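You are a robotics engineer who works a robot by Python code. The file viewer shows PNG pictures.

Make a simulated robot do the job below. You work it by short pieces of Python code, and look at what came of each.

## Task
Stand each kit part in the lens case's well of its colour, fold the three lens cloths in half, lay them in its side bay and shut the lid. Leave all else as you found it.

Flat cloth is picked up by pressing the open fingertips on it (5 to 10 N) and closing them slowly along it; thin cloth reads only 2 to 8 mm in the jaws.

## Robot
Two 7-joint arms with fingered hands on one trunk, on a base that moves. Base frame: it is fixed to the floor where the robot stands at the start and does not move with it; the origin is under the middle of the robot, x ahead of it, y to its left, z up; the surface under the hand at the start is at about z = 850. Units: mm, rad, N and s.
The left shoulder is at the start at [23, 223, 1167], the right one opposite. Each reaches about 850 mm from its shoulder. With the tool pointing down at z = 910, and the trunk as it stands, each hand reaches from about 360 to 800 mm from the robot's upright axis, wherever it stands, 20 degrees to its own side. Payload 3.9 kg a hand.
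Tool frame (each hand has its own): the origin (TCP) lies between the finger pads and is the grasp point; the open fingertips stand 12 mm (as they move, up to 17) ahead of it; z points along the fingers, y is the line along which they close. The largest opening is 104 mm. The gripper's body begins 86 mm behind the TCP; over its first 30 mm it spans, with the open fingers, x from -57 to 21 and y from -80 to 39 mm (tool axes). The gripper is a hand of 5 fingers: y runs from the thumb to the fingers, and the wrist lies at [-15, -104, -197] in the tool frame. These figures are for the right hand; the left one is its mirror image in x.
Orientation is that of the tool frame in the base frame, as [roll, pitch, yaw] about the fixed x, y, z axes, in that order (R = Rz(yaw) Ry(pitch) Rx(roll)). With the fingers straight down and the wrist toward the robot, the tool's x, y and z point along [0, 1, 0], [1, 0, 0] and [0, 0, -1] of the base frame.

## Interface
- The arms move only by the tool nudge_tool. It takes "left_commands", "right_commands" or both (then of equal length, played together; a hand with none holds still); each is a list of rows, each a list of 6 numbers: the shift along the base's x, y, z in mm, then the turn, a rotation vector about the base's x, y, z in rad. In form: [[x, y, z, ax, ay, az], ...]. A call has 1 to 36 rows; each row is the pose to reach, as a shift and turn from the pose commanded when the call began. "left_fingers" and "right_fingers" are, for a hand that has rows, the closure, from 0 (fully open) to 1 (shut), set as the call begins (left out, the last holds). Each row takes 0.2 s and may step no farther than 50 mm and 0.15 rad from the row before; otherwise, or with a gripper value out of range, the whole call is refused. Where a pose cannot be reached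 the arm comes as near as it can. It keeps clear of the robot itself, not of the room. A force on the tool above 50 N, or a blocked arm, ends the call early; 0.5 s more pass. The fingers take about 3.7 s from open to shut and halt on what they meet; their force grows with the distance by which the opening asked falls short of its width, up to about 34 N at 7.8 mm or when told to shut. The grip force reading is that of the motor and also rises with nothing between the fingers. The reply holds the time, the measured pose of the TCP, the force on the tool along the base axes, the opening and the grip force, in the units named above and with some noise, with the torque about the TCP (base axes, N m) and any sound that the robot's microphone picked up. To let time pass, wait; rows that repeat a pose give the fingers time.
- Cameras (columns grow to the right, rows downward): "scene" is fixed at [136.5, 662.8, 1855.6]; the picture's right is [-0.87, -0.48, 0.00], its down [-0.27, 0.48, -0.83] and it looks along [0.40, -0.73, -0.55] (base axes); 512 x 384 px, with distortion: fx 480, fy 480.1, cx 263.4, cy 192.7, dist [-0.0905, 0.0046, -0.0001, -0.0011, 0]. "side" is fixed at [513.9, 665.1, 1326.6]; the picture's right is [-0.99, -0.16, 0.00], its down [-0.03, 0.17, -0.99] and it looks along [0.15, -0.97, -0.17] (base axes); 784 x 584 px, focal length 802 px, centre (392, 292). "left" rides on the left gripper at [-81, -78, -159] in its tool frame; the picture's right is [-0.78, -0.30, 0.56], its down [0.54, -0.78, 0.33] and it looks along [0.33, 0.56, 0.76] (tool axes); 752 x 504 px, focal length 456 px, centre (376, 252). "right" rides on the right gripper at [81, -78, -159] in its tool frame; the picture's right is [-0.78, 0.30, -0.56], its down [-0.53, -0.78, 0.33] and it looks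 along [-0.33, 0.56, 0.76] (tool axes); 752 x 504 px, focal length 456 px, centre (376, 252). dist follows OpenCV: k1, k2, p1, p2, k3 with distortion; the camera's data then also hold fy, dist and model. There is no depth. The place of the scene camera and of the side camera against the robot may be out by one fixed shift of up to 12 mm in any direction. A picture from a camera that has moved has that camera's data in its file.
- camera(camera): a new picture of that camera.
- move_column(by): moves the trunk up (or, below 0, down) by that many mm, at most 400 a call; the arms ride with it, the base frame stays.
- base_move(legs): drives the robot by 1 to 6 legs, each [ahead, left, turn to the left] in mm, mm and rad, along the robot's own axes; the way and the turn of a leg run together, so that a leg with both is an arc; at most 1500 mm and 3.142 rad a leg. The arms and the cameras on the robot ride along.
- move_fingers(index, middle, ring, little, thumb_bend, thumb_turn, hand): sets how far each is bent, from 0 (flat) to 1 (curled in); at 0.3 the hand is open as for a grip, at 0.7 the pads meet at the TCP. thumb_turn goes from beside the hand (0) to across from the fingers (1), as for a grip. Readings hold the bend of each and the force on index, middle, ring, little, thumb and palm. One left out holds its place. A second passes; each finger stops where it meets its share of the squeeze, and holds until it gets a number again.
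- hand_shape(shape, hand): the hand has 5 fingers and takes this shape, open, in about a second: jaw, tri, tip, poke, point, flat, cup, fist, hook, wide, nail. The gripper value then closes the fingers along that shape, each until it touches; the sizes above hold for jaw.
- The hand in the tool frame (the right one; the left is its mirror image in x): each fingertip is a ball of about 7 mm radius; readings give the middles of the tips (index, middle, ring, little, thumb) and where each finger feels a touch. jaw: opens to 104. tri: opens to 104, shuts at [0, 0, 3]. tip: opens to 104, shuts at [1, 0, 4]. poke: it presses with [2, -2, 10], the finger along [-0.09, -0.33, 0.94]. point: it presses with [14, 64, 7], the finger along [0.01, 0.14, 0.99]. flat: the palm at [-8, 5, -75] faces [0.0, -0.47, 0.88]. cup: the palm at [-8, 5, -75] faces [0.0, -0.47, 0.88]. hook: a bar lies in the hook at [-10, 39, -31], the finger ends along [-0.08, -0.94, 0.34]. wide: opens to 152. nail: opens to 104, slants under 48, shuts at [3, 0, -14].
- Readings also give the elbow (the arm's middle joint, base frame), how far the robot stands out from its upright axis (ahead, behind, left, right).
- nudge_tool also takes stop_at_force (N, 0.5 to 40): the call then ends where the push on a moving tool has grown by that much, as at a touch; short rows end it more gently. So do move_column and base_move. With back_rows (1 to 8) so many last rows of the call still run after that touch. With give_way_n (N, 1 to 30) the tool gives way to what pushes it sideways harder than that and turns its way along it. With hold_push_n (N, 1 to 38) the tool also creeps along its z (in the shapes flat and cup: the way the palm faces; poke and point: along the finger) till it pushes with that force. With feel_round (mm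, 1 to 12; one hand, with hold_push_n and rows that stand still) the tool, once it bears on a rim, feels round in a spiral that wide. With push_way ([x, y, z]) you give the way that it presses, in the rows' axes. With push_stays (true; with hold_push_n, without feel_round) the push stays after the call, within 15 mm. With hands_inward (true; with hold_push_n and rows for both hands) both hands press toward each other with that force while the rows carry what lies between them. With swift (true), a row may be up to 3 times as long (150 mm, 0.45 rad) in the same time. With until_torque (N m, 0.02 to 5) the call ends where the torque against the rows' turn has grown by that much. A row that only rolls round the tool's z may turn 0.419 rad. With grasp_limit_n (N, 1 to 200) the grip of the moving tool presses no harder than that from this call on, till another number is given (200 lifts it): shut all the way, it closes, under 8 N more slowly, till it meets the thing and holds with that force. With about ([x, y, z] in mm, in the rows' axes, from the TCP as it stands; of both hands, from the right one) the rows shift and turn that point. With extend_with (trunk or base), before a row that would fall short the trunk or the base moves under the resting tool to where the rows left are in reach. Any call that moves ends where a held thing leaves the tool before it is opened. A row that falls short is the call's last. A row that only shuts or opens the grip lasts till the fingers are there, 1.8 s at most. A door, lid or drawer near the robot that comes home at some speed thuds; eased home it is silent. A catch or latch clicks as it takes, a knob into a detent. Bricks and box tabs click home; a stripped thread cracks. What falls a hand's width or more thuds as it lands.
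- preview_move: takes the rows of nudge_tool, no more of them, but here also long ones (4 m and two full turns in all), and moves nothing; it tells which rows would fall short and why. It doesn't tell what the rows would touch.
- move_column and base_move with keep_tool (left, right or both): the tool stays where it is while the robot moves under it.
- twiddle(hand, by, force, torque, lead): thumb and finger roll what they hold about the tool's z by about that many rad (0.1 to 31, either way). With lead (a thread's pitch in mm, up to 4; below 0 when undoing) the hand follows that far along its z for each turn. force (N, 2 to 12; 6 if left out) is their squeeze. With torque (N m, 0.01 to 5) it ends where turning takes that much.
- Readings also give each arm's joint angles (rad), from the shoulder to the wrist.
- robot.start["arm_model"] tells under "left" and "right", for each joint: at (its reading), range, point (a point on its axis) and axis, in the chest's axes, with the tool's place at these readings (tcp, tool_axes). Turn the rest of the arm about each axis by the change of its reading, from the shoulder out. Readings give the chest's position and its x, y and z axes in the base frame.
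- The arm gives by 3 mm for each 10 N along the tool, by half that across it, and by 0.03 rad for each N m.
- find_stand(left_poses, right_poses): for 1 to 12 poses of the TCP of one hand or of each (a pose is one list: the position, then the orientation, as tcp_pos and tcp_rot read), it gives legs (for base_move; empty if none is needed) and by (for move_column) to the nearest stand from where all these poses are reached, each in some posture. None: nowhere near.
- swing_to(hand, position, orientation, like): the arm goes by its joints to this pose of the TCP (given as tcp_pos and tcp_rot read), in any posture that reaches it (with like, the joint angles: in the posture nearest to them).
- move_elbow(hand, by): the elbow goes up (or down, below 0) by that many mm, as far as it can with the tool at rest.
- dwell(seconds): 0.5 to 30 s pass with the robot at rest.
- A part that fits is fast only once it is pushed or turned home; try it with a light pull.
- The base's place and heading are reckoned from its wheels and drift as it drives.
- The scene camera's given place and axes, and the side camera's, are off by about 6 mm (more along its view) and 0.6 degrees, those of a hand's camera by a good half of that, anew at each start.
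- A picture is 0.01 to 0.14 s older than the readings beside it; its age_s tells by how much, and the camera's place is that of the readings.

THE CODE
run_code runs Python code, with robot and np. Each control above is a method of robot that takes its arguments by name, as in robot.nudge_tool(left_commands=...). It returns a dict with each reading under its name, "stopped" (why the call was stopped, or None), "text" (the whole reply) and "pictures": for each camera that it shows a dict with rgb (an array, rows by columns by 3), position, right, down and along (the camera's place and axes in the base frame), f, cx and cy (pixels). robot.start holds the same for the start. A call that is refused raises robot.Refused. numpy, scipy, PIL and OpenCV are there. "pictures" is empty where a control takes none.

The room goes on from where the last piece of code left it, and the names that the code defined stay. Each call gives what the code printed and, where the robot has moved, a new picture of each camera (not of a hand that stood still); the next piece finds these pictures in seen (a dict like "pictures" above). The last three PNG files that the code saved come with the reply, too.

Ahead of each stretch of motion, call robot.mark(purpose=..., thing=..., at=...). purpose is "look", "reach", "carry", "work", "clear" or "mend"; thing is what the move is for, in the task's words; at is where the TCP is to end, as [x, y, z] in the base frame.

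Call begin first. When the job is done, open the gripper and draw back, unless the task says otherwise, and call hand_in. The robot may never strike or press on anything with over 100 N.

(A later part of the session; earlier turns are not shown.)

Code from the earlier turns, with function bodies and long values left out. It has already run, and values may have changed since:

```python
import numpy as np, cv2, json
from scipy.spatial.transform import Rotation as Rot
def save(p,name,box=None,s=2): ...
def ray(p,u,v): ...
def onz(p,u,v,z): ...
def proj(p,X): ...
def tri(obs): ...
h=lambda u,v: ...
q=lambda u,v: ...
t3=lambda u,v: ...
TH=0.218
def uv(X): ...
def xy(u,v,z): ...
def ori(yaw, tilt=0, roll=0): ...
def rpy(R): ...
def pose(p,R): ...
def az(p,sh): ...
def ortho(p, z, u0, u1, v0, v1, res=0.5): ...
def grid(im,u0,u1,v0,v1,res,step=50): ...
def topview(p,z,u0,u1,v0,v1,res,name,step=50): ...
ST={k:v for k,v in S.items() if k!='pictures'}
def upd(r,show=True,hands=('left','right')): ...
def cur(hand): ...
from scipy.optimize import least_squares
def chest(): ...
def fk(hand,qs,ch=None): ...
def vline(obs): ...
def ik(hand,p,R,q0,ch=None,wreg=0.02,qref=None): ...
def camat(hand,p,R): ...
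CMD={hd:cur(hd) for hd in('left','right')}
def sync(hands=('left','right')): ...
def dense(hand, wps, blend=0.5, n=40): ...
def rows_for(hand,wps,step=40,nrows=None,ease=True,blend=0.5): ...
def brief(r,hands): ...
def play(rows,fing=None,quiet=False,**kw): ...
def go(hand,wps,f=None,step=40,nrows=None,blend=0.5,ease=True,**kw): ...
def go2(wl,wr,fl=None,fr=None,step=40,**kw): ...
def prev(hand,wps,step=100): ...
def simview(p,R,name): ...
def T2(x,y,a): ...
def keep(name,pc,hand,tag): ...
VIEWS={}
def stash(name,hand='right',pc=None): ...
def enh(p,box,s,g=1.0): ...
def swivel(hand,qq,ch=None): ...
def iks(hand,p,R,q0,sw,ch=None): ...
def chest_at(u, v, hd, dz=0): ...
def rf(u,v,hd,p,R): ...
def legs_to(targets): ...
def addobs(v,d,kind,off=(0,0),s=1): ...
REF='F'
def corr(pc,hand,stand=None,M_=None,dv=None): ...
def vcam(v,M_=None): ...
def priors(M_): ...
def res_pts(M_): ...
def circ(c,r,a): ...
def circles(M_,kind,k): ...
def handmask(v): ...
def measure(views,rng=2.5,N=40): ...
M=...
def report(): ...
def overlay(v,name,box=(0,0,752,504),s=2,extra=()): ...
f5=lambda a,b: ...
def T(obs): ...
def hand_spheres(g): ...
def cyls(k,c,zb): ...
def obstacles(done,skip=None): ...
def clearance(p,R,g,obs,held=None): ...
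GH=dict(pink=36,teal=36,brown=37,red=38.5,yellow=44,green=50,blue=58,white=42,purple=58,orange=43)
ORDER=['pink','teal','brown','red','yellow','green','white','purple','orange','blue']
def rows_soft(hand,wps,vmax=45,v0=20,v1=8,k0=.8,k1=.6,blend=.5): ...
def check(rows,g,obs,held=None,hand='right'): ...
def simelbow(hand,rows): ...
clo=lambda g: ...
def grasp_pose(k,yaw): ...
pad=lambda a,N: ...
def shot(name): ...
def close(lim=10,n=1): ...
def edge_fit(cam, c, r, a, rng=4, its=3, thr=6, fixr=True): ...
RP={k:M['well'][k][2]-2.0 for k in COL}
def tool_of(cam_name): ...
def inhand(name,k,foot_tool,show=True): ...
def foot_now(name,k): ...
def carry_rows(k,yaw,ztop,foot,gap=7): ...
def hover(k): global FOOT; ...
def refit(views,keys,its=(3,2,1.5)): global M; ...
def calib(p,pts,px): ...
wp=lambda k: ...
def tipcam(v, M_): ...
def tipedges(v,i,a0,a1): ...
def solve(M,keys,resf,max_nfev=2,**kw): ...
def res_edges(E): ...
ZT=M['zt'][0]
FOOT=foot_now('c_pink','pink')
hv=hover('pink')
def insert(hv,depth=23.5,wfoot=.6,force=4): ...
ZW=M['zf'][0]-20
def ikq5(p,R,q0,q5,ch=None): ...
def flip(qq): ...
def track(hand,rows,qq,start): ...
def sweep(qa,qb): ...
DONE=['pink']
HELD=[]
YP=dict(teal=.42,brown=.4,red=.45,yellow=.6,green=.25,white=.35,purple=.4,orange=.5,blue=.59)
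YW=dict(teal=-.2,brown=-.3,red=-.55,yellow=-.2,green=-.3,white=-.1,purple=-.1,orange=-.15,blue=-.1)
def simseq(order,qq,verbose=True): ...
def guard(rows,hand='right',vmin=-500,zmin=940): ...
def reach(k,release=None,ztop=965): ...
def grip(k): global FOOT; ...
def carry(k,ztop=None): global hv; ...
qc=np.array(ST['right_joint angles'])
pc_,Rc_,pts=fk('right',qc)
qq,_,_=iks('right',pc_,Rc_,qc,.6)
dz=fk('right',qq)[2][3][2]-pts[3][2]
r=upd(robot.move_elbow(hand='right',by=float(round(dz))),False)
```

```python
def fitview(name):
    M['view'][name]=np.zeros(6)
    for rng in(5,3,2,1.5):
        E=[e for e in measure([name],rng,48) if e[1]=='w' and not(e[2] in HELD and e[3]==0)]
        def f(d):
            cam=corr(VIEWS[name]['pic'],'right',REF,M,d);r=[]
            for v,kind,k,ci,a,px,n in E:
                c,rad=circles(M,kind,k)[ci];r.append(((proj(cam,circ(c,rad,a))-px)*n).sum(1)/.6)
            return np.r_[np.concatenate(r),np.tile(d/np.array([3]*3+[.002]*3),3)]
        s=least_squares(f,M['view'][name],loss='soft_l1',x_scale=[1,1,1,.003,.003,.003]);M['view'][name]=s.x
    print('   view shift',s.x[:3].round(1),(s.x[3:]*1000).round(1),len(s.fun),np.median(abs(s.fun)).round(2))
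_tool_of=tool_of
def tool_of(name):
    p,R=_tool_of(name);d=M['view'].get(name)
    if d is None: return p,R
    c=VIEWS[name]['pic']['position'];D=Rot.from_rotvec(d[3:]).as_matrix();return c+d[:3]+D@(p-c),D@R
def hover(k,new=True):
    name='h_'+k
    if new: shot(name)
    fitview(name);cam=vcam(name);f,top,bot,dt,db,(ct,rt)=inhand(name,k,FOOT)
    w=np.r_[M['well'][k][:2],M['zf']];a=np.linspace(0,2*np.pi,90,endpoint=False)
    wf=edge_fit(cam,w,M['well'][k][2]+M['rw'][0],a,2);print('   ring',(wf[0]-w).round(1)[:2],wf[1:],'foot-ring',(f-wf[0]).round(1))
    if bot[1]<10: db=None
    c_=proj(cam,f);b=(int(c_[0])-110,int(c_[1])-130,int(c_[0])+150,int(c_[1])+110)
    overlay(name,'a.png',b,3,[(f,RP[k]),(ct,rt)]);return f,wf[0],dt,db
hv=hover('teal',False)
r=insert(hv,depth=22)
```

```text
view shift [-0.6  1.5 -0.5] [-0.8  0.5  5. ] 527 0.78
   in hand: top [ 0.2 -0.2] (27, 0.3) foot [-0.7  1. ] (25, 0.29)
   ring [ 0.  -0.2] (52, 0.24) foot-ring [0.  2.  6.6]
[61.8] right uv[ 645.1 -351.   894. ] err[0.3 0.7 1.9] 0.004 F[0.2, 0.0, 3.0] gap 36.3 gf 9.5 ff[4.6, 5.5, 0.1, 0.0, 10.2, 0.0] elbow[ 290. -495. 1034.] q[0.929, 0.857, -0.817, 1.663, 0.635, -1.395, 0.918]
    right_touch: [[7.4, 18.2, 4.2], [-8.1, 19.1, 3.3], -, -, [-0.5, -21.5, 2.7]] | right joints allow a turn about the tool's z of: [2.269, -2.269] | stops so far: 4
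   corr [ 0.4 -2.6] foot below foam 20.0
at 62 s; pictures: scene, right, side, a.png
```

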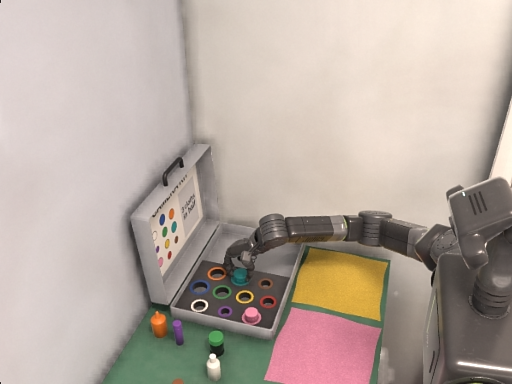

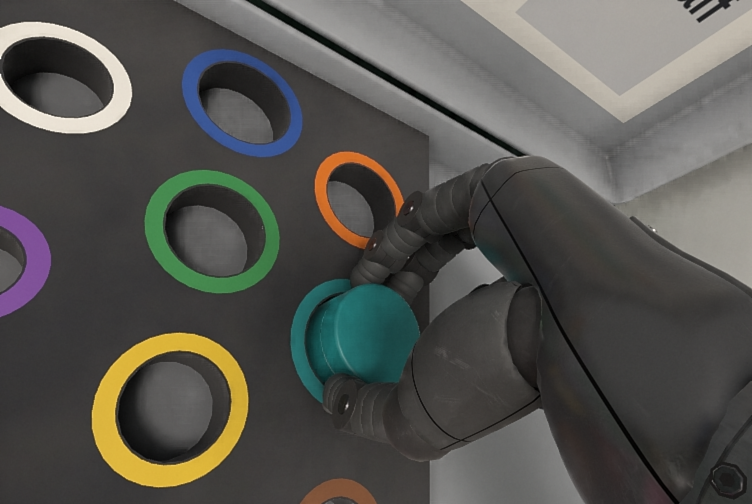

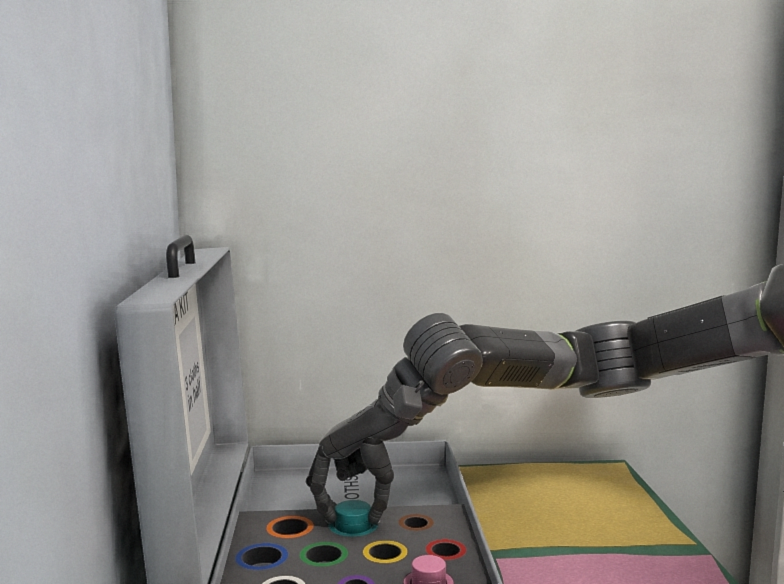

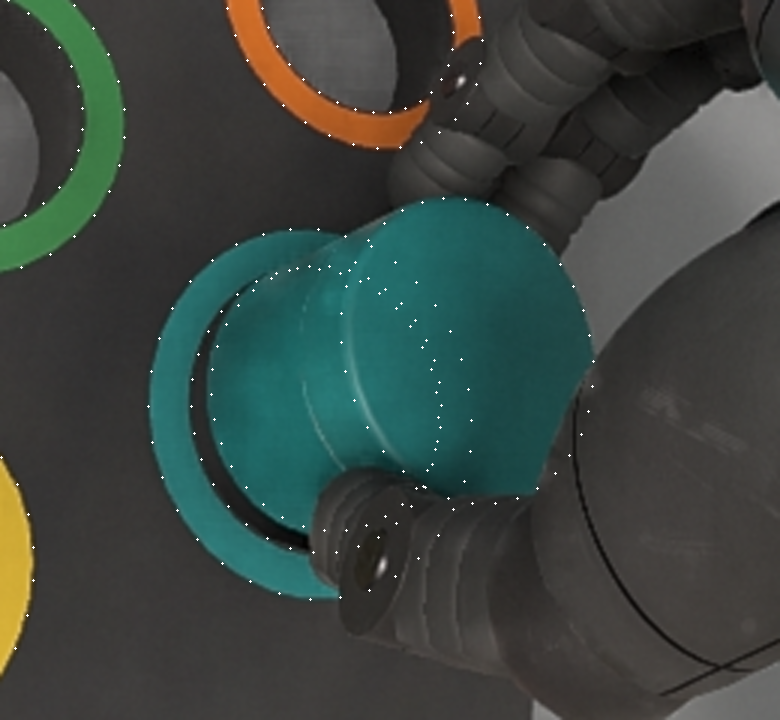

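```python
qc=np.array(ST['right_joint angles']);print(swivel('right',qc))
for k in('brown','red'):
  for yaw in(-.3,-.6,-.8,-1.0):
    out=[]
    for sw in(1.0,1.15,1.3):
        qq,e,_=iks('right',np.r_[M['well'][k][:2],920],ori(TH+yaw),qc,sw);out.append(uv(fk('right',qq)[2][3])[1].round())
    print(k,yaw,out,qq.round(2),clearance(np.r_[M['well'][k][:2],ZW+GH[k]],ori(TH+yaw),2*RP[k]+12,obstacles(['pink','teal']+(['brown'] if k=='red' else []),k)))
```

```text
1.130907937503085
brown -0.3 [np.float64(-508.0), np.float64(-527.0), np.float64(-540.0)] [ 0.94  1.08 -0.9   1.99  0.74 -1.44  1.11] (15.3, 'teal')
brown -0.6 [np.float64(-494.0), np.float64(-512.0), np.float64(-525.0)] [ 1.03  1.01 -1.    1.97  0.67 -1.65  1.41] (17.3, 'teal')
brown -0.8 [np.float64(-483.0), np.float64(-501.0), np.float64(-513.0)] [ 1.09  0.96 -1.06  1.93  0.66 -1.79  1.59] (20.8, 'teal')
brown -1.0 [np.float64(-481.0), np.float64(-488.0), np.float64(-500.0)] [ 1.14  0.9  -1.11  1.87  0.68 -1.91  1.77] (25.6, 'teal')
red -0.3 [np.float64(-488.0), np.float64(-507.0), np.float64(-520.0)] [ 1.03  0.99 -1.05  2.12  0.69 -1.59  1.3 ] (0.4, 'near')
red -0.6 [np.float64(-469.0), np.float64(-488.0), np.float64(-500.0)] [ 1.11  0.9  -1.13  2.08  0.66 -1.81  1.59] (3.9, 'near')
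red -0.8 [np.float64(-474.0), np.float64(-474.0), np.float64(-486.0)] [ 1.16  0.84 -1.18  2.03  0.68 -1.93  1.78] (7.4, 'near')
red -1.0 [np.float64(-474.0), np.float64(-474.0), np.float64(-474.0)] [ 1.26  0.79 -1.3   1.97  0.77 -2.01  2.  ] (11.6, 'near')
at 62 s; pictures: none, as the robot has not moved
```

```python
cl=corr(robot.camera(camera='left')['pictures']['left'],'left')
print('baseboard foot',uv(onz(cl,440,380,0)),uv(onz(cl,600,283,0)),'top',uv(onz(cl,410,378,80)),uv(onz(cl,600,271,80)),'table corner',uv(onz(cl,489,47,851)))
BIAS=np.array([.3,-1.8,0])
def carry_rows(k,yaw,ztop,foot,gap=7):
    p0,R0_=CMD['right'];R=ori(TH+yaw);tg=np.r_[M['well'][k][:2],M['zf'][0]+gap]-R@foot+BIAS
    wps=[(np.r_[p0[:2],ztop],R0_),(np.r_[tg[:2],ztop],R),(tg,R)]
    return rows_soft('right',wps,vmax=45,v0=14,v1=8),tg
GH['brown']=37.5
x=reach('brown','teal',ztop=975);print(swivel('right',ST['right_joint angles']))
grip('brown')
```

```text
baseboard foot [853.267 755.978   0.   ] [877.335 266.16    0.   ] top [871.606 802.799  80.   ] [875.4   251.709  80.   ] table corner [852.97 230.56 851.  ]
   clear (33.1, 'white') (7.5, 'brown')
   plan: rows 16 elbow v,z -496.0 1034.0 ikerr 0.0
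[66.2] right uv[666.3  36.3 888.6] err[ 0.3  1.1 -0.3] 0.004 F[0.0, 0.2, 0.3] gap 44.7 gf 0.0 ff[0.1, 0.0, 0.1, 0.1, 0.1, 0.0] elbow[ 397. -260. 1035.] q[1.169, 0.075, -1.086, 1.201, 0.621, -1.244, 0.609]
    right joints allow a turn about the tool's z of: [1.222, -1.222] | stops so far: 4
   in hand: top [ 1.4 -0.4] (30, 0.3) foot [ 0.1 -0.2] (28, 0.19)
   foot in tool [-1.  -1.3 37.1]
0.9683697939582394
[69.0] right uv[665.6  36.1 888.8] err[-0.4  0.8 -0.1] 0.004 F[0.2, 0.7, 0.5] gap 18.0 gf 10.1 ff[4.0, 4.2, 0.1, 0.0, 8.4, 0.0] elbow[ 397. -261. 1034.] q[1.169, 0.079, -1.086, 1.208, 0.621, -1.246, 0.613]
    left_mean force: [0.02, -0.05, -0.18] | right_mean force: [0.07, 0.34, 0.42] | right_touch: [[6.1, 9.9, 4.1], [-7.8, 11.6, 4.4], -, -, [-1.4, -11.7, 2.8]] | right joints allow a turn about the tool's z of: [1.222, -1.222] | stops so far: 4
   tips [[8.6, 14.7, 4.1], [-8.8, 16.6, 3.5]] [-0.2, -16.5, 3.3]
   in hand: top [ 2.4 -0.3] (33, 0.3) foot [ 0.7 -0.2] (25, 0.12)
   FOOT [-2.3  0.4 37.2]
at 69 s; pictures: scene, right, side
```

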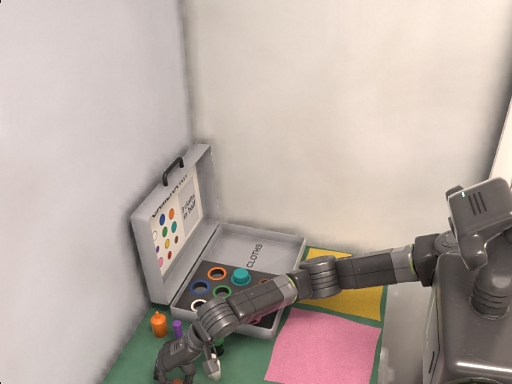

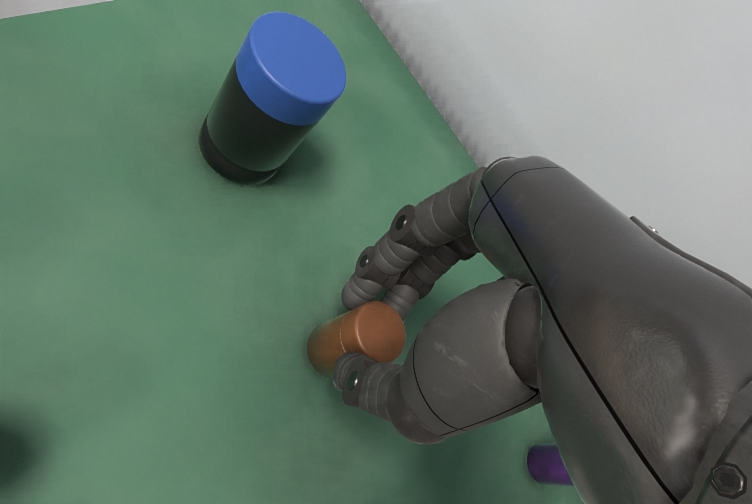

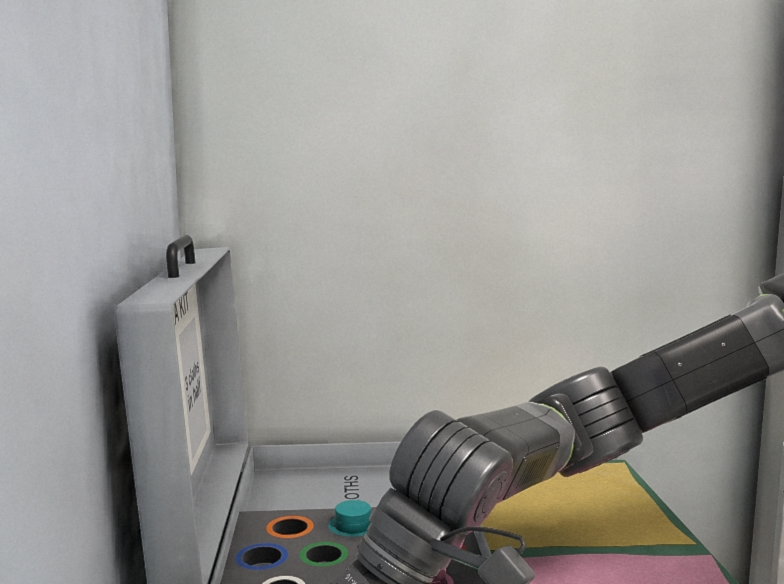

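```python
YW['brown']=-.65
_guard=guard
def guard(rows,hand='right',vmin=-512,zmin=940): _guard(rows,hand,vmin,zmin)
carry('brown');print(swivel('right',ST['right_joint angles']))
```

```text
ztop 970 clear (20.8, 'green') (20.8, 'green')
   plan: rows 13 elbow v,z -506.0 1034.0 ikerr 0.0
[72.3] right uv[ 569.9 -351.4  922.3] err[-0.1 -0.2 -0.3] 0.005 F[-0.1, 0.2, -0.1] gap 18.3 gf 10.5 ff[6.0, 5.7, 0.1, 0.0, 9.8, 0.0] elbow[ 273. -509. 1035.] q[0.876, 0.916, -0.773, 1.967, 0.567, -1.775, 1.335]
    right_touch: [[6.6, 10.4, 4.3], [-6.1, 12.1, 3.2], -, -, [-1.4, -13.0, 3.0]] | right joints allow a turn about the tool's z of: [1.745, -4.014] | stops so far: 4
   view shift [-1.2  1.1 -0.9] [-0.7 -1.1  6.5] 492 0.78
   in hand: top [-0.2 -0.6] (32, 0.31) foot [-1.1  0.8] (23, 0.33)
   ring [0.1 0. ] (63, 0.01) foot-ring [ 0.8 -1.3  6. ]
1.1333489261701706
at 72 s; pictures: scene, right, side, a.png
```

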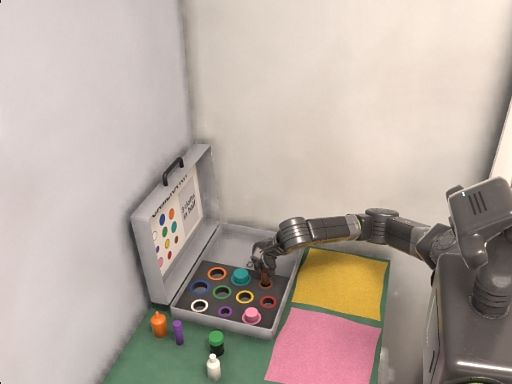

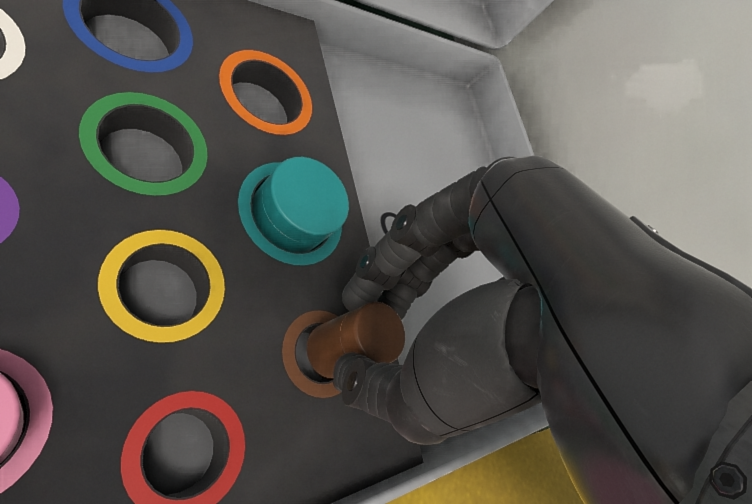

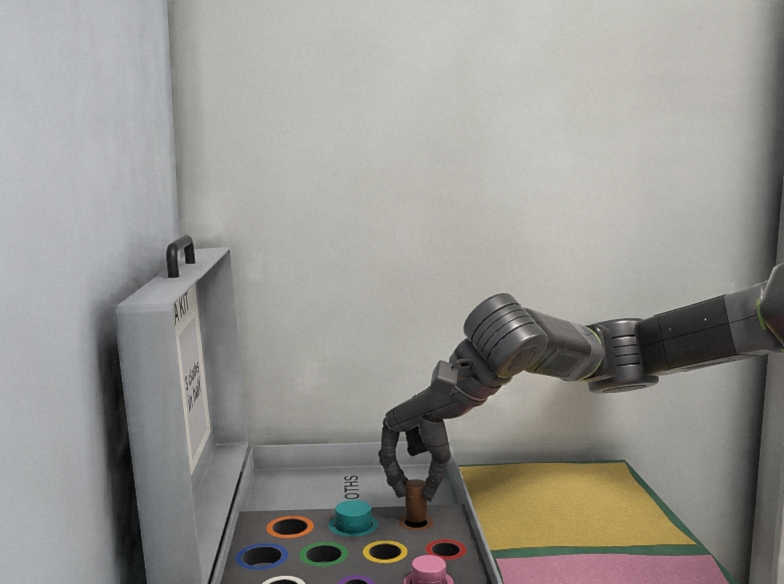

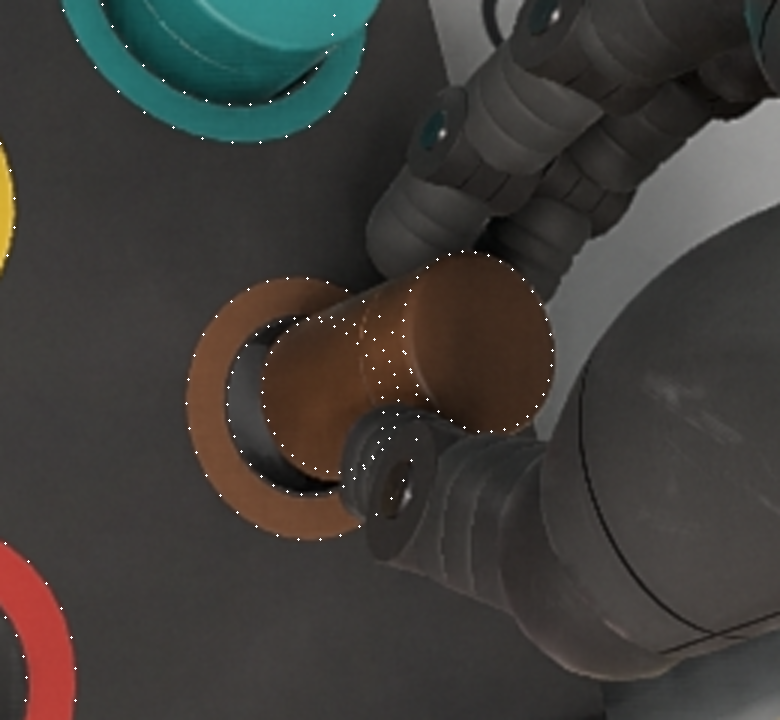

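```python
def seat():
    z0=cur('right')[0][2];r=insert(hv,depth=22);d=z0-cur('right')[0][2]-(hv[0][2]-hv[1][2]);assert 18<d<23.5,d
BIAS=np.array([0,-1.2,0])
seat()
YW['red']=-.7
x=reach('red','brown',ztop=970);assert np.linalg.norm(x[0][:2])<4
grip('red');carry('red')
```

```text
[74.2] right uv[ 570.1 -350.6  896.1] err[ 0.1 -0.2  1.5] 0.008 F[0.2, 0.0, 3.1] gap 18.3 gf 9.8 ff[6.2, 6.4, 0.0, 0.0, 10.5, 0.1] elbow[ 266. -509. 1026.] q[0.824, 0.911, -0.791, 1.951, 0.524, -1.719, 1.356]
    right_touch: [[5.8, 8.3, 4.5], [-6.8, 11.9, 3.5], -, -, [-1.3, -12.8, 2.3]] | right joints allow a turn about the tool's z of: [1.745, -4.014] | stops so far: 4
   corr [-0.2  0.8] foot below foam 20.2
   clear (15.6, 'teal') (3.6, 'red')
   plan: rows 17 elbow v,z -506.0 1011.0 ikerr 0.0
[79.0] right uv[537.3  97.9 889.8] err[ 0.1  0.6 -0.1] 0.002 F[-0.1, 0.2, 0.0] gap 39.3 gf 0.1 ff[0.1, 0.0, 0.0, 0.1, 0.1, 0.0] elbow[ 391. -254. 1021.] q[1.138, 0.061, -1.265, 1.595, 0.553, -1.447, 0.953]
    right joints allow a turn about the tool's z of: [1.396, -2.094] | stops so far: 4
   in hand: top [ 1.  -0.2] (34, 0.24) foot [-0.2  0. ] (23, 0.19)
   foot in tool [-1.  -1.  38.3]
[80.8] right uv[537.1  97.9 890. ] err[-0.1  0.5  0.1] 0.003 F[-0.5, 0.0, 0.1] gap 21.3 gf 8.1 ff[4.0, 3.0, 0.1, 0.0, 7.6, 0.0] elbow[ 391. -254. 1021.] q[1.138, 0.061, -1.265, 1.595, 0.555, -1.447, 0.953]
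    left_mean force: [0.02, -0.39, -0.17] | right_mean force: [-0.3, 0.13, 0.17] | right_touch: [[6.8, 11.1, 3.9], [-7.5, 12.8, 4.2], -, -, [-0.4, -15.3, 2.5]] | right joints allow a turn about the tool's z of: [1.396, -2.094] | stops so far: 4
   tips [[8.4, 15.1, 3.2], [-9.5, 18.2, 3.8]] [0.1, -19.5, 3.0]
   in hand: top [ 1.6 -0.7] (37, 0.22) foot [-0.2 -1.3] (24, 0.23)
   FOOT [-2.2 -0.8 38.4]
   ztop 960 clear (18.6, 'pink') (18.6, 'pink')
   plan: rows 13 elbow v,z -479.0 1031.0 ikerr 0.0
[84.5] right uv[ 543.8 -284.4  923.4] err[ 0.2  0.4 -0.4] 0.008 F[0.0, 0.0, -0.8] gap 20.4 gf 10.1 ff[5.5, 3.8, 0.0, 0.0, 9.3, 0.1] elbow[ 315. -496. 1082.] q[1.201, 0.874, -1.22, 2.058, 0.7, -1.859, 1.71]
    right_touch: [[5.8, 10.8, 3.7], [-6.7, 12.1, 4.3], -, -, [0.7, -14.2, 3.1]] | right joints allow a turn about the tool's z of: [1.396, -4.363] | stops so far: 4
   view shift [-1.6  1.3 -0.6] [-1.3 -0.7  5.2] 546 0.48
   in hand: top [ 0.5 -0.4] (35, 0.25) foot [-1.1  0.8] (22, 0.53)
   ring [-0.  -0.1] (58, 0.21) foot-ring [ 0.3 -0.3  6.1]
at 84 s; pictures: scene, right, side, a.png
```

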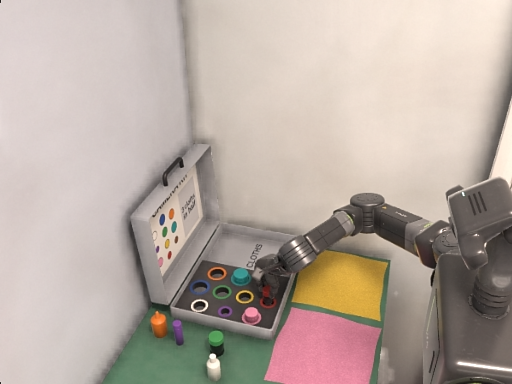

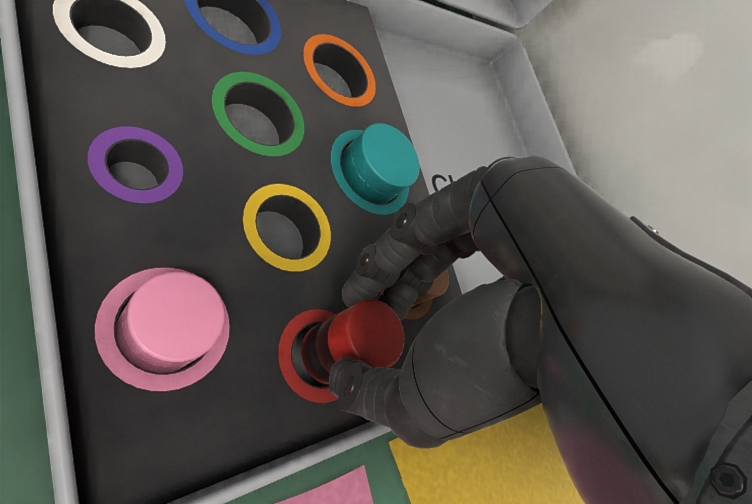

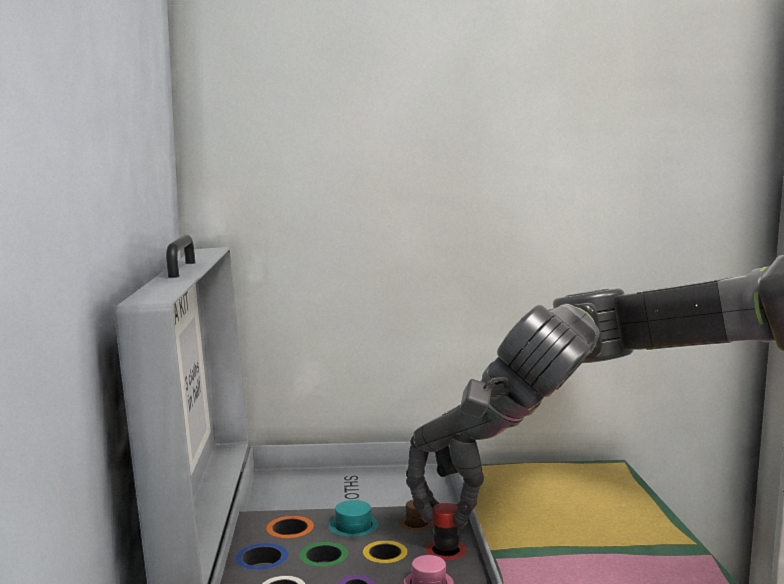

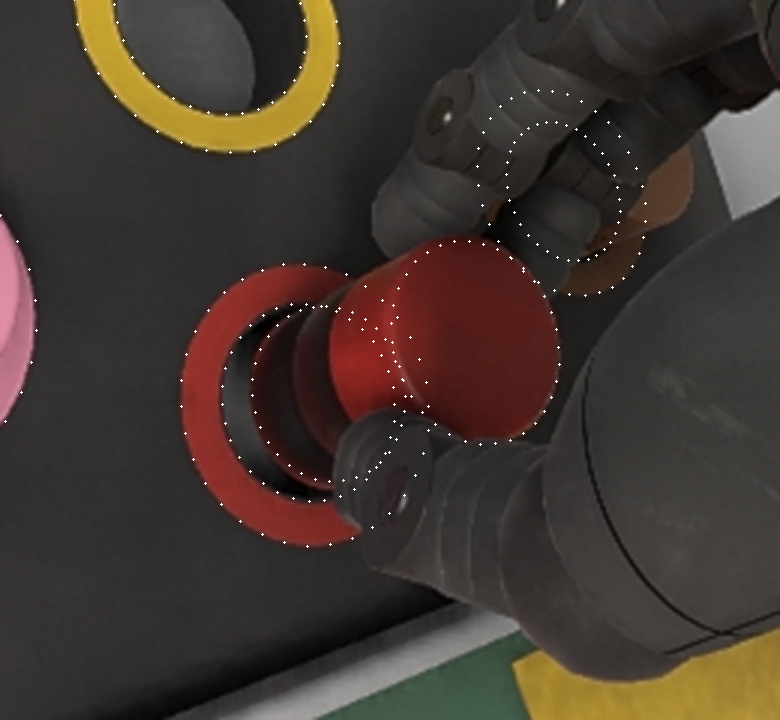

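```python
def check(rows,g,obs,held=None,hand='right',g0=None):
    p0,Rc=CMD[hand];rr=np.vstack([np.zeros(6),rows]);out=[]
    for i,(a,b) in enumerate(zip(rr[:-1],rr[1:])):
        for t in(.33,.66,1):
            gg=g if g0 is None else g0+np.clip(g-g0,-5.6*(i+t+1),5.6*(i+t+1))
            x=a+(b-a)*t;out.append(clearance(p0+x[:3],Rot.from_rotvec(x[3:]).as_matrix()@Rc,gg,obs,held))
    return min(out)
def reach(k,release=None,ztop=965):
    p0,R0_=CMD['right'];R=ori(TH+YP[k]);gp=np.r_[M['part'][k][:2],ZT+GH[k]]+R@[0,.4,0]
    g=2*RP[k]+12;g0=ST['right_finger_gap']
    if release: g=max(g,2*RP[release]+3)
    wps=([(np.r_[p0[:2],ztop],R0_)] if release else [])+[(np.r_[gp[:2],ztop],R),(gp,R)]
    rw=rows_soft('right',wps,v0=6 if release else 20,k0=.9,v1=7)
    if release: rw=np.vstack([np.zeros((1,6)),rw])
    ob=obstacles(DONE+([release] if release else []))
    c=check(rw,g,[o for o in ob if o[0] not in(k,release)],g0=g0);ck=check(rw,g,[o for o in ob if o[0]==k],g0=g0)
    p1=CMD['right'];cr=min(clearance(p0+x[:3],Rot.from_rotvec(x[3:]).as_matrix()@R0_,min(g,g0+5.6*(i+1)),[o for o in ob if o[0]==release]) for i,x in enumerate(rw) if i>=2)
    print('   clear',c,ck,cr)
    guard(rw);assert c[0]>2 and ck[0]>1.5 and cr[0]>0
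    robot.mark(purpose='reach',thing=k+' kit part',at=gp.round().tolist())
    r=play({'right':rw},{'right':clo(g)})
    if release: DONE.append(release);HELD.clear()
    shot('g_'+k);assert not r['stopped']
    p,R=tool_of('g_'+k);ft=R.T@(np.r_[M['part'][k][:2],ZT]-p);f,top,bot,dt,db,_=inhand('g_'+k,k,ft);print('   foot in tool',ft.round(1))
    return ft,dt,db
seat()
YW['yellow']=-.4
x=reach('yellow','red',ztop=970);assert np.linalg.norm(x[0][:2])<4
grip('yellow');carry('yellow')
```

```text
[86.7] right uv[ 543.9 -284.1  898. ] err[-0.   1.1  2.3] 0.008 F[0.1, -0.4, 0.7] gap 19.5 gf 10.0 ff[6.2, 3.8, 0.1, 0.0, 9.4, 0.0] elbow[ 311. -495. 1071.] q[1.152, 0.871, -1.243, 2.04, 0.648, -1.815, 1.728]
    right_touch: [[6.0, 10.5, 3.6], [-6.1, 11.5, 3.7], -, -, [-1.7, -15.6, 3.1]] | right joints allow a turn about the tool's z of: [1.222, -4.363] | stops so far: 4 | stopped in row 7 (right hand): the force on the tool changed by as much as was asked; the commanded pose now lies on the row's line, as far along as the tool got
   corr [ 0.4 -0.2] foot below foam 19.3
   clear (10.6, 'near') (4.0, 'yellow') (24.7, 'red')
   plan: rows 16 elbow v,z -494.0 1071.0 ikerr 0.0
[92.1] right uv[539.6 160.8 895.1] err[-0.2 -0.5 -0.3] 0.007 F[0.0, 0.2, -0.1] gap 43.5 gf 0.0 ff[0.0, 0.0, 0.1, 0.1, 0.1, 0.0] elbow[ 415. -212. 1106.] q[1.426, -0.061, -1.573, 1.379, 0.852, -1.157, 1.009]
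    right joints allow a turn about the tool's z of: [1.047, -1.571] | stops so far: 4
   in hand: top [ 1.  -0.3] (33, 0.12) foot [-0.  -0.5] (27, 0.19)
   foot in tool [-0.2  0.7 43.5]
[93.7] right uv[539.9 160.5 894.6] err[ 0.2 -0.7 -0.8] 0.007 F[-0.1, 0.0, -0.1] gap 23.7 gf 8.0 ff[4.4, 3.6, 0.1, 0.1, 8.0, 0.1] elbow[ 415. -212. 1106.] q[1.424, -0.061, -1.573, 1.379, 0.852, -1.157, 1.007]
    left_mean force: [-0.12, -0.28, 0.2] | right_mean force: [-0.01, 0.22, 0.05] | right_touch: [[5.4, 12.8, 4.5], [-6.0, 13.9, 4.3], -, -, [-0.4, -17.9, 2.9]] | right joints allow a turn about the tool's z of: [1.047, -1.571] | stops so far: 4
   tips [[8.4, 17.7, 3.7], [-9.0, 20.0, 3.8]] [-0.2, -22.2, 2.9]
   in hand: top [ 0.7 -1.7] (34, 0.07) foot [-0.4 -1.8] (24, 0.18)
   FOOT [-1.  -0.4 43.1]
   ztop 980 clear (14.5, 'white') (14.5, 'white')
   plan: rows 15 elbow v,z -498.0 1117.0 ikerr 0.0
[97.8] right uv[ 610.2 -285.3  928.4] err[ 0.3 -0.7 -0. ] 0.007 F[-0.1, 0.1, -0.9] gap 21.3 gf 10.0 ff[5.3, 4.9, 0.1, 0.0, 10.3, 0.0] elbow[ 325. -500. 1131.] q[1.442, 0.897, -1.47, 1.847, 0.82, -1.461, 1.428]
    right_touch: [[5.1, 13.4, 4.9], [-6.8, 14.1, 3.6], -, -, [-0.9, -17.1, 3.3]] | right joints allow a turn about the tool's z of: [2.094, -3.665] | stops so far: 4
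   view shift [-1.5  1.4 -0.6] [-0.9 -1.   5.1] 441 0.49
   in hand: top [-0.1 -0.7] (37, 0.06) foot [-1.6 -1.4] (25, 0.25)
   ring [-0.  -0.1] (61, 0.25) foot-ring [-0.  -0.7  6.5]
at 98 s; pictures: scene, right, side, a.png
```

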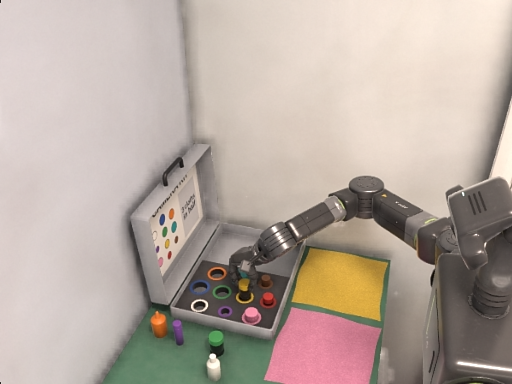

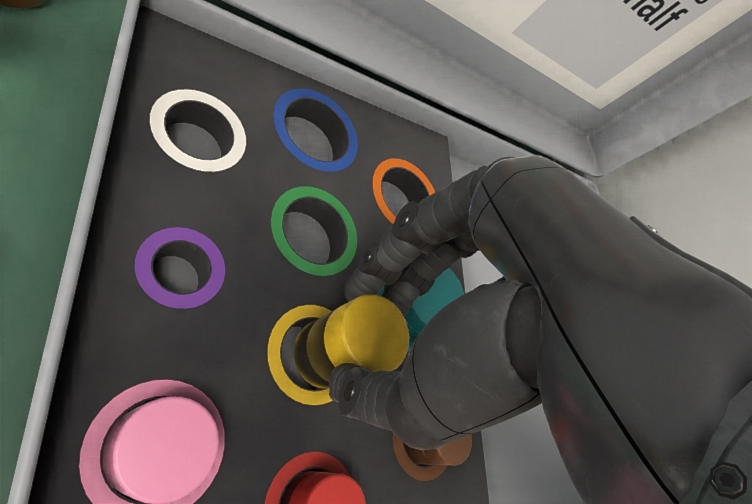

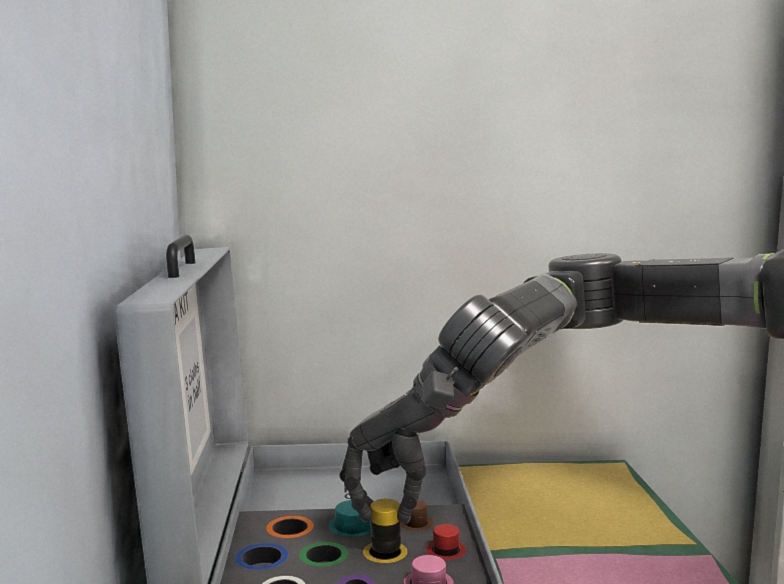

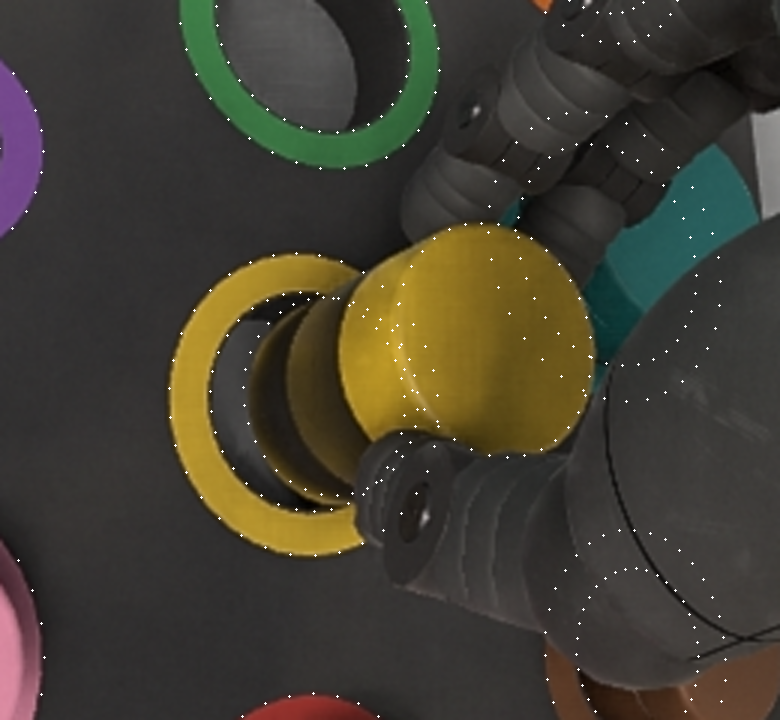

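```python
def seat(wfoot=.75):
    z0=cur('right')[0][2];r=insert(hv,depth=22,wfoot=wfoot);d=z0-cur('right')[0][2]-(hv[0][2]-hv[1][2]);assert 18<d<23.5,d
seat()
GH['green']=53
x=reach('green','yellow',ztop=975);assert np.linalg.norm(x[0][:2])<4
grip('green');carry('green')
```

```text
[100.0] right uv[ 611.9 -283.2  902.7] err[ 0.3 -0.1  2.8] 0.006 F[0.0, 0.0, 0.7] gap 21.3 gf 9.9 ff[5.8, 4.8, 0.1, 0.1, 10.5, 0.0] elbow[ 325. -496. 1119.] q[1.391, 0.883, -1.484, 1.826, 0.773, -1.424, 1.45]
    right_touch: [[6.4, 12.8, 5.2], [-6.9, 14.2, 4.0], -, -, [-1.1, -17.4, 3.0]] | right joints allow a turn about the tool's z of: [2.094, -3.665] | stops so far: 4 | stopped in row 7 (right hand): the force on the tool changed by as much as was asked; the commanded pose now lies on the row's line, as far along as the tool got
   corr [1.2 1.8] foot below foam 19.2
   clear (21.4, 'teal') (4.2, 'green') (20.8, 'yellow')
   plan: rows 11 elbow v,z -496.0 1110.0 ikerr 0.0
[104.2] right uv[ 626.4 -108.   904. ] err[ 0.4 -0.7 -0.4] 0.006 F[-0.1, 0.3, 0.0] gap 47.1 gf 0.1 ff[0.1, 0.1, 0.0, 0.0, 0.0, 0.0] elbow[ 383. -418. 1108.] q[1.403, 0.583, -1.482, 1.686, 0.862, -1.166, 0.998]
    right joints allow a turn about the tool's z of: [2.443, -2.094] | stops so far: 4
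   in hand: top [ 0.5 -0.7] (30, 0.24) foot [-0.2 -0.4] (25, 0.23)
   foot in tool [ 0.3 -0.4 52.5]
[106.0] right uv[ 626.2 -108.   903.9] err[ 0.2 -0.7 -0.5] 0.006 F[-0.4, 0.4, 0.2] gap 31.2 gf 7.9 ff[3.3, 3.0, 0.0, 0.0, 6.7, 0.1] elbow[ 383. -418. 1108.] q[1.403, 0.583, -1.482, 1.688, 0.862, -1.166, 1.0]
    left_mean force: [-0.05, -0.5, -0.17] | right_mean force: [-0.1, 0.28, 0.13] | right_touch: [[7.1, 15.3, 3.8], [-6.9, 16.0, 3.7], -, -, [1.7, -17.4, 2.6]] | right joints allow a turn about the tool's z of: [2.443, -2.094] | stops so far: 4
   tips [[8.9, 21.6, 3.9], [-8.9, 22.1, 4.0]] [-0.3, -24.0, 2.5]
   in hand: top [ 0.4 -0.5] (33, 0.29) foot [-0.4  0.2] (25, 0.21)
   FOOT [ 0.1 -0.3 52.5]
   ztop 970 clear (17.9, 'left') (17.9, 'left')
   plan: rows 8 elbow v,z -472.0 1119.0 ikerr 0.0
[108.0] right uv[ 677.6 -286.1  937.7] err[ 0.5 -1.  -0.2] 0.007 F[0.0, 0.3, -1.0] gap 29.7 gf 10.3 ff[4.2, 4.5, 0.0, 0.1, 8.7, 0.1] elbow[ 347. -475. 1131.] q[1.459, 0.796, -1.431, 1.566, 0.88, -1.311, 1.171]
    right_touch: [[6.7, 16.1, 3.7], [-7.1, 16.4, 3.8], -, -, [0.4, -18.1, 3.7]] | right joints allow a turn about the tool's z of: [1.745, -2.094] | stops so far: 4
   view shift [-1.4  1.6 -0.6] [-0.  -0.1  4. ] 302 0.67
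   in hand: top [ 0.3 -0.4] (35, 0.25) foot [-1.5 -0.2] (24, 0.12)
   ring [ 0.  -0.1] (59, 0.25) foot-ring [-0.1 -0.2  6.3]
at 108 s; pictures: scene, right, side, a.png
```

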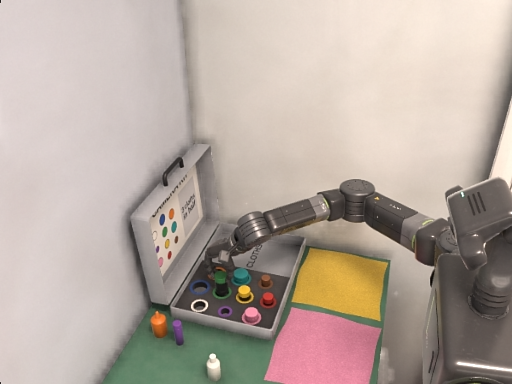

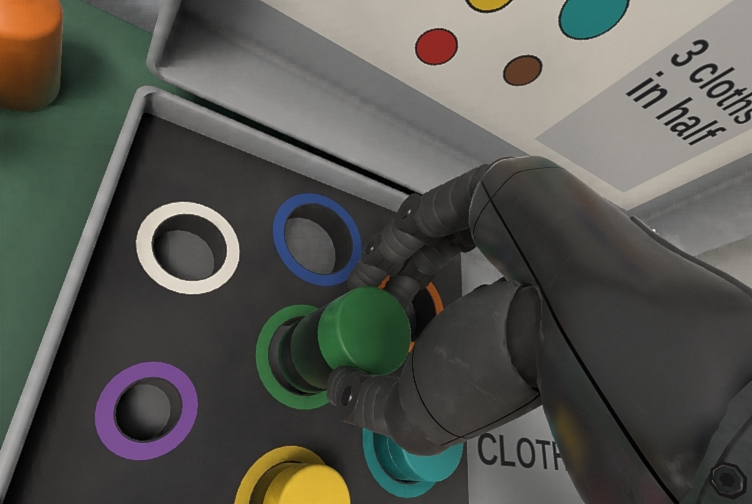

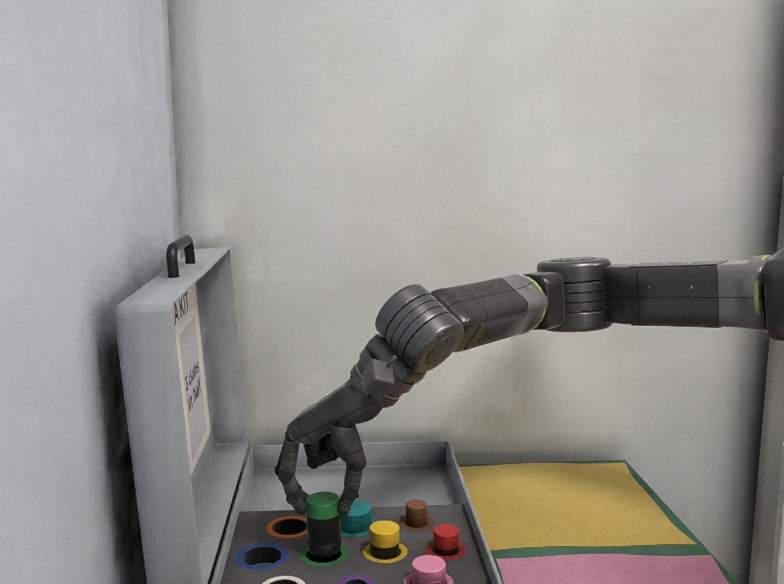

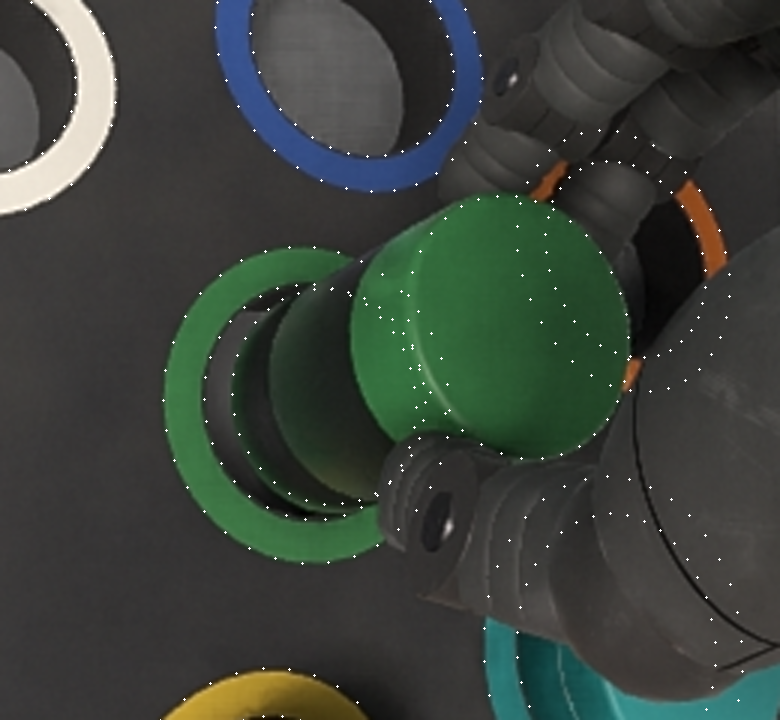

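```python
seat()
GH['white']=44
x=reach('white','green',ztop=985);assert np.linalg.norm(x[0][:2])<4
grip('white');carry('white')
```

```text
[110.3] right uv[ 678.7 -285.4  912.2] err[ 0.3 -0.4  2.6] 0.008 F[0.1, -0.1, 0.5] gap 29.7 gf 10.0 ff[4.4, 4.7, 0.1, 0.1, 9.1, 0.1] elbow[ 347. -473. 1119.] q[1.412, 0.785, -1.438, 1.548, 0.84, -1.271, 1.187]
    right_touch: [[6.5, 15.8, 4.1], [-7.6, 16.4, 3.8], -, -, [-0.9, -18.2, 3.2]] | right joints allow a turn about the tool's z of: [1.745, -1.92] | stops so far: 4 | stopped in row 7 (right hand): the force on the tool changed by as much as was asked; the commanded pose now lies on the row's line, as far along as the tool got
   corr [1.2 0.3] foot below foam 19.2
   clear (19.0, 'yellow') (3.6, 'white') (17.2, 'green')
   plan: rows 13 elbow v,z -472.0 1099.0 ikerr 0.0
[114.2] right uv[605.1 -36.1 895.3] err[-0.3 -0.6 -0.1] 0.005 F[0.0, 0.2, 0.1] gap 42.6 gf 0.1 ff[0.0, 0.0, 0.0, 0.0, 0.1, 0.0] elbow[ 401. -369. 1096.] q[1.382, 0.426, -1.487, 1.662, 0.813, -1.203, 1.023]
    right joints allow a turn about the tool's z of: [2.269, -2.094] | stops so far: 4
   in hand: top [ 0.2 -0.1] (29, 0.17) foot [-0.5 -0.3] (29, 0.25)
   foot in tool [ 0.3  0.3 43.9]
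[116.0] right uv[605.3 -36.1 895.3] err[-0.1 -0.5 -0.1] 0.005 F[0.1, 0.1, 0.0] gap 24.3 gf 7.7 ff[3.1, 3.4, 0.1, 0.0, 6.0, 0.1] elbow[ 401. -369. 1096.] q[1.382, 0.424, -1.485, 1.662, 0.813, -1.203, 1.023]
    left_mean force: [-0.14, 0.01, 0.18] | right_mean force: [-0.04, 0.16, 0.16] | right_touch: [[6.3, 12.8, 3.4], [-7.8, 13.6, 4.7], -, -, [-1.0, -14.6, 2.9]] | right joints allow a turn about the tool's z of: [2.269, -2.094] | stops so far: 4
   tips [[9.9, 17.5, 3.5], [-8.6, 17.4, 3.8]] [0.1, -21.1, 2.6]
   in hand: top [ 0.3 -0. ] (25, 0.08) foot [-1.  -0.7] (28, 0.25)
   FOOT [ 0.1 -0.4 43.7]
   ztop 960 clear (16.5, 'left') (14.8, 'left')
   plan: rows 9 elbow v,z -420.0 1106.0 ikerr 0.0
[118.3] right uv[ 717.1 -218.2  929.1] err[-0.8 -0.6  0. ] 0.008 F[0.0, 0.3, -0.5] gap 24.9 gf 8.8 ff[3.6, 3.6, 0.0, 0.0, 7.3, 0.0] elbow[ 381. -424. 1122.] q[1.449, 0.602, -1.419, 1.363, 0.894, -1.204, 0.988]
    right_touch: [[5.4, 12.1, 3.6], [-7.1, 13.0, 4.1], -, -, [-0.4, -14.6, 3.3]] | right joints allow a turn about the tool's z of: [1.396, -1.571] | stops so far: 4
   view shift [-1.9  1.3 -0.2] [1.  0.4 6.7] 111 0.36
   in hand: top [ 0.5 -1. ] (24, 0.17) foot [-0.8 -0.2] (28, 0.29)
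   ring [0.1 0. ] (59, 0.03) foot-ring [-1.7  0.1  6.8]
at 118 s; pictures: scene, right, side, a.png
```

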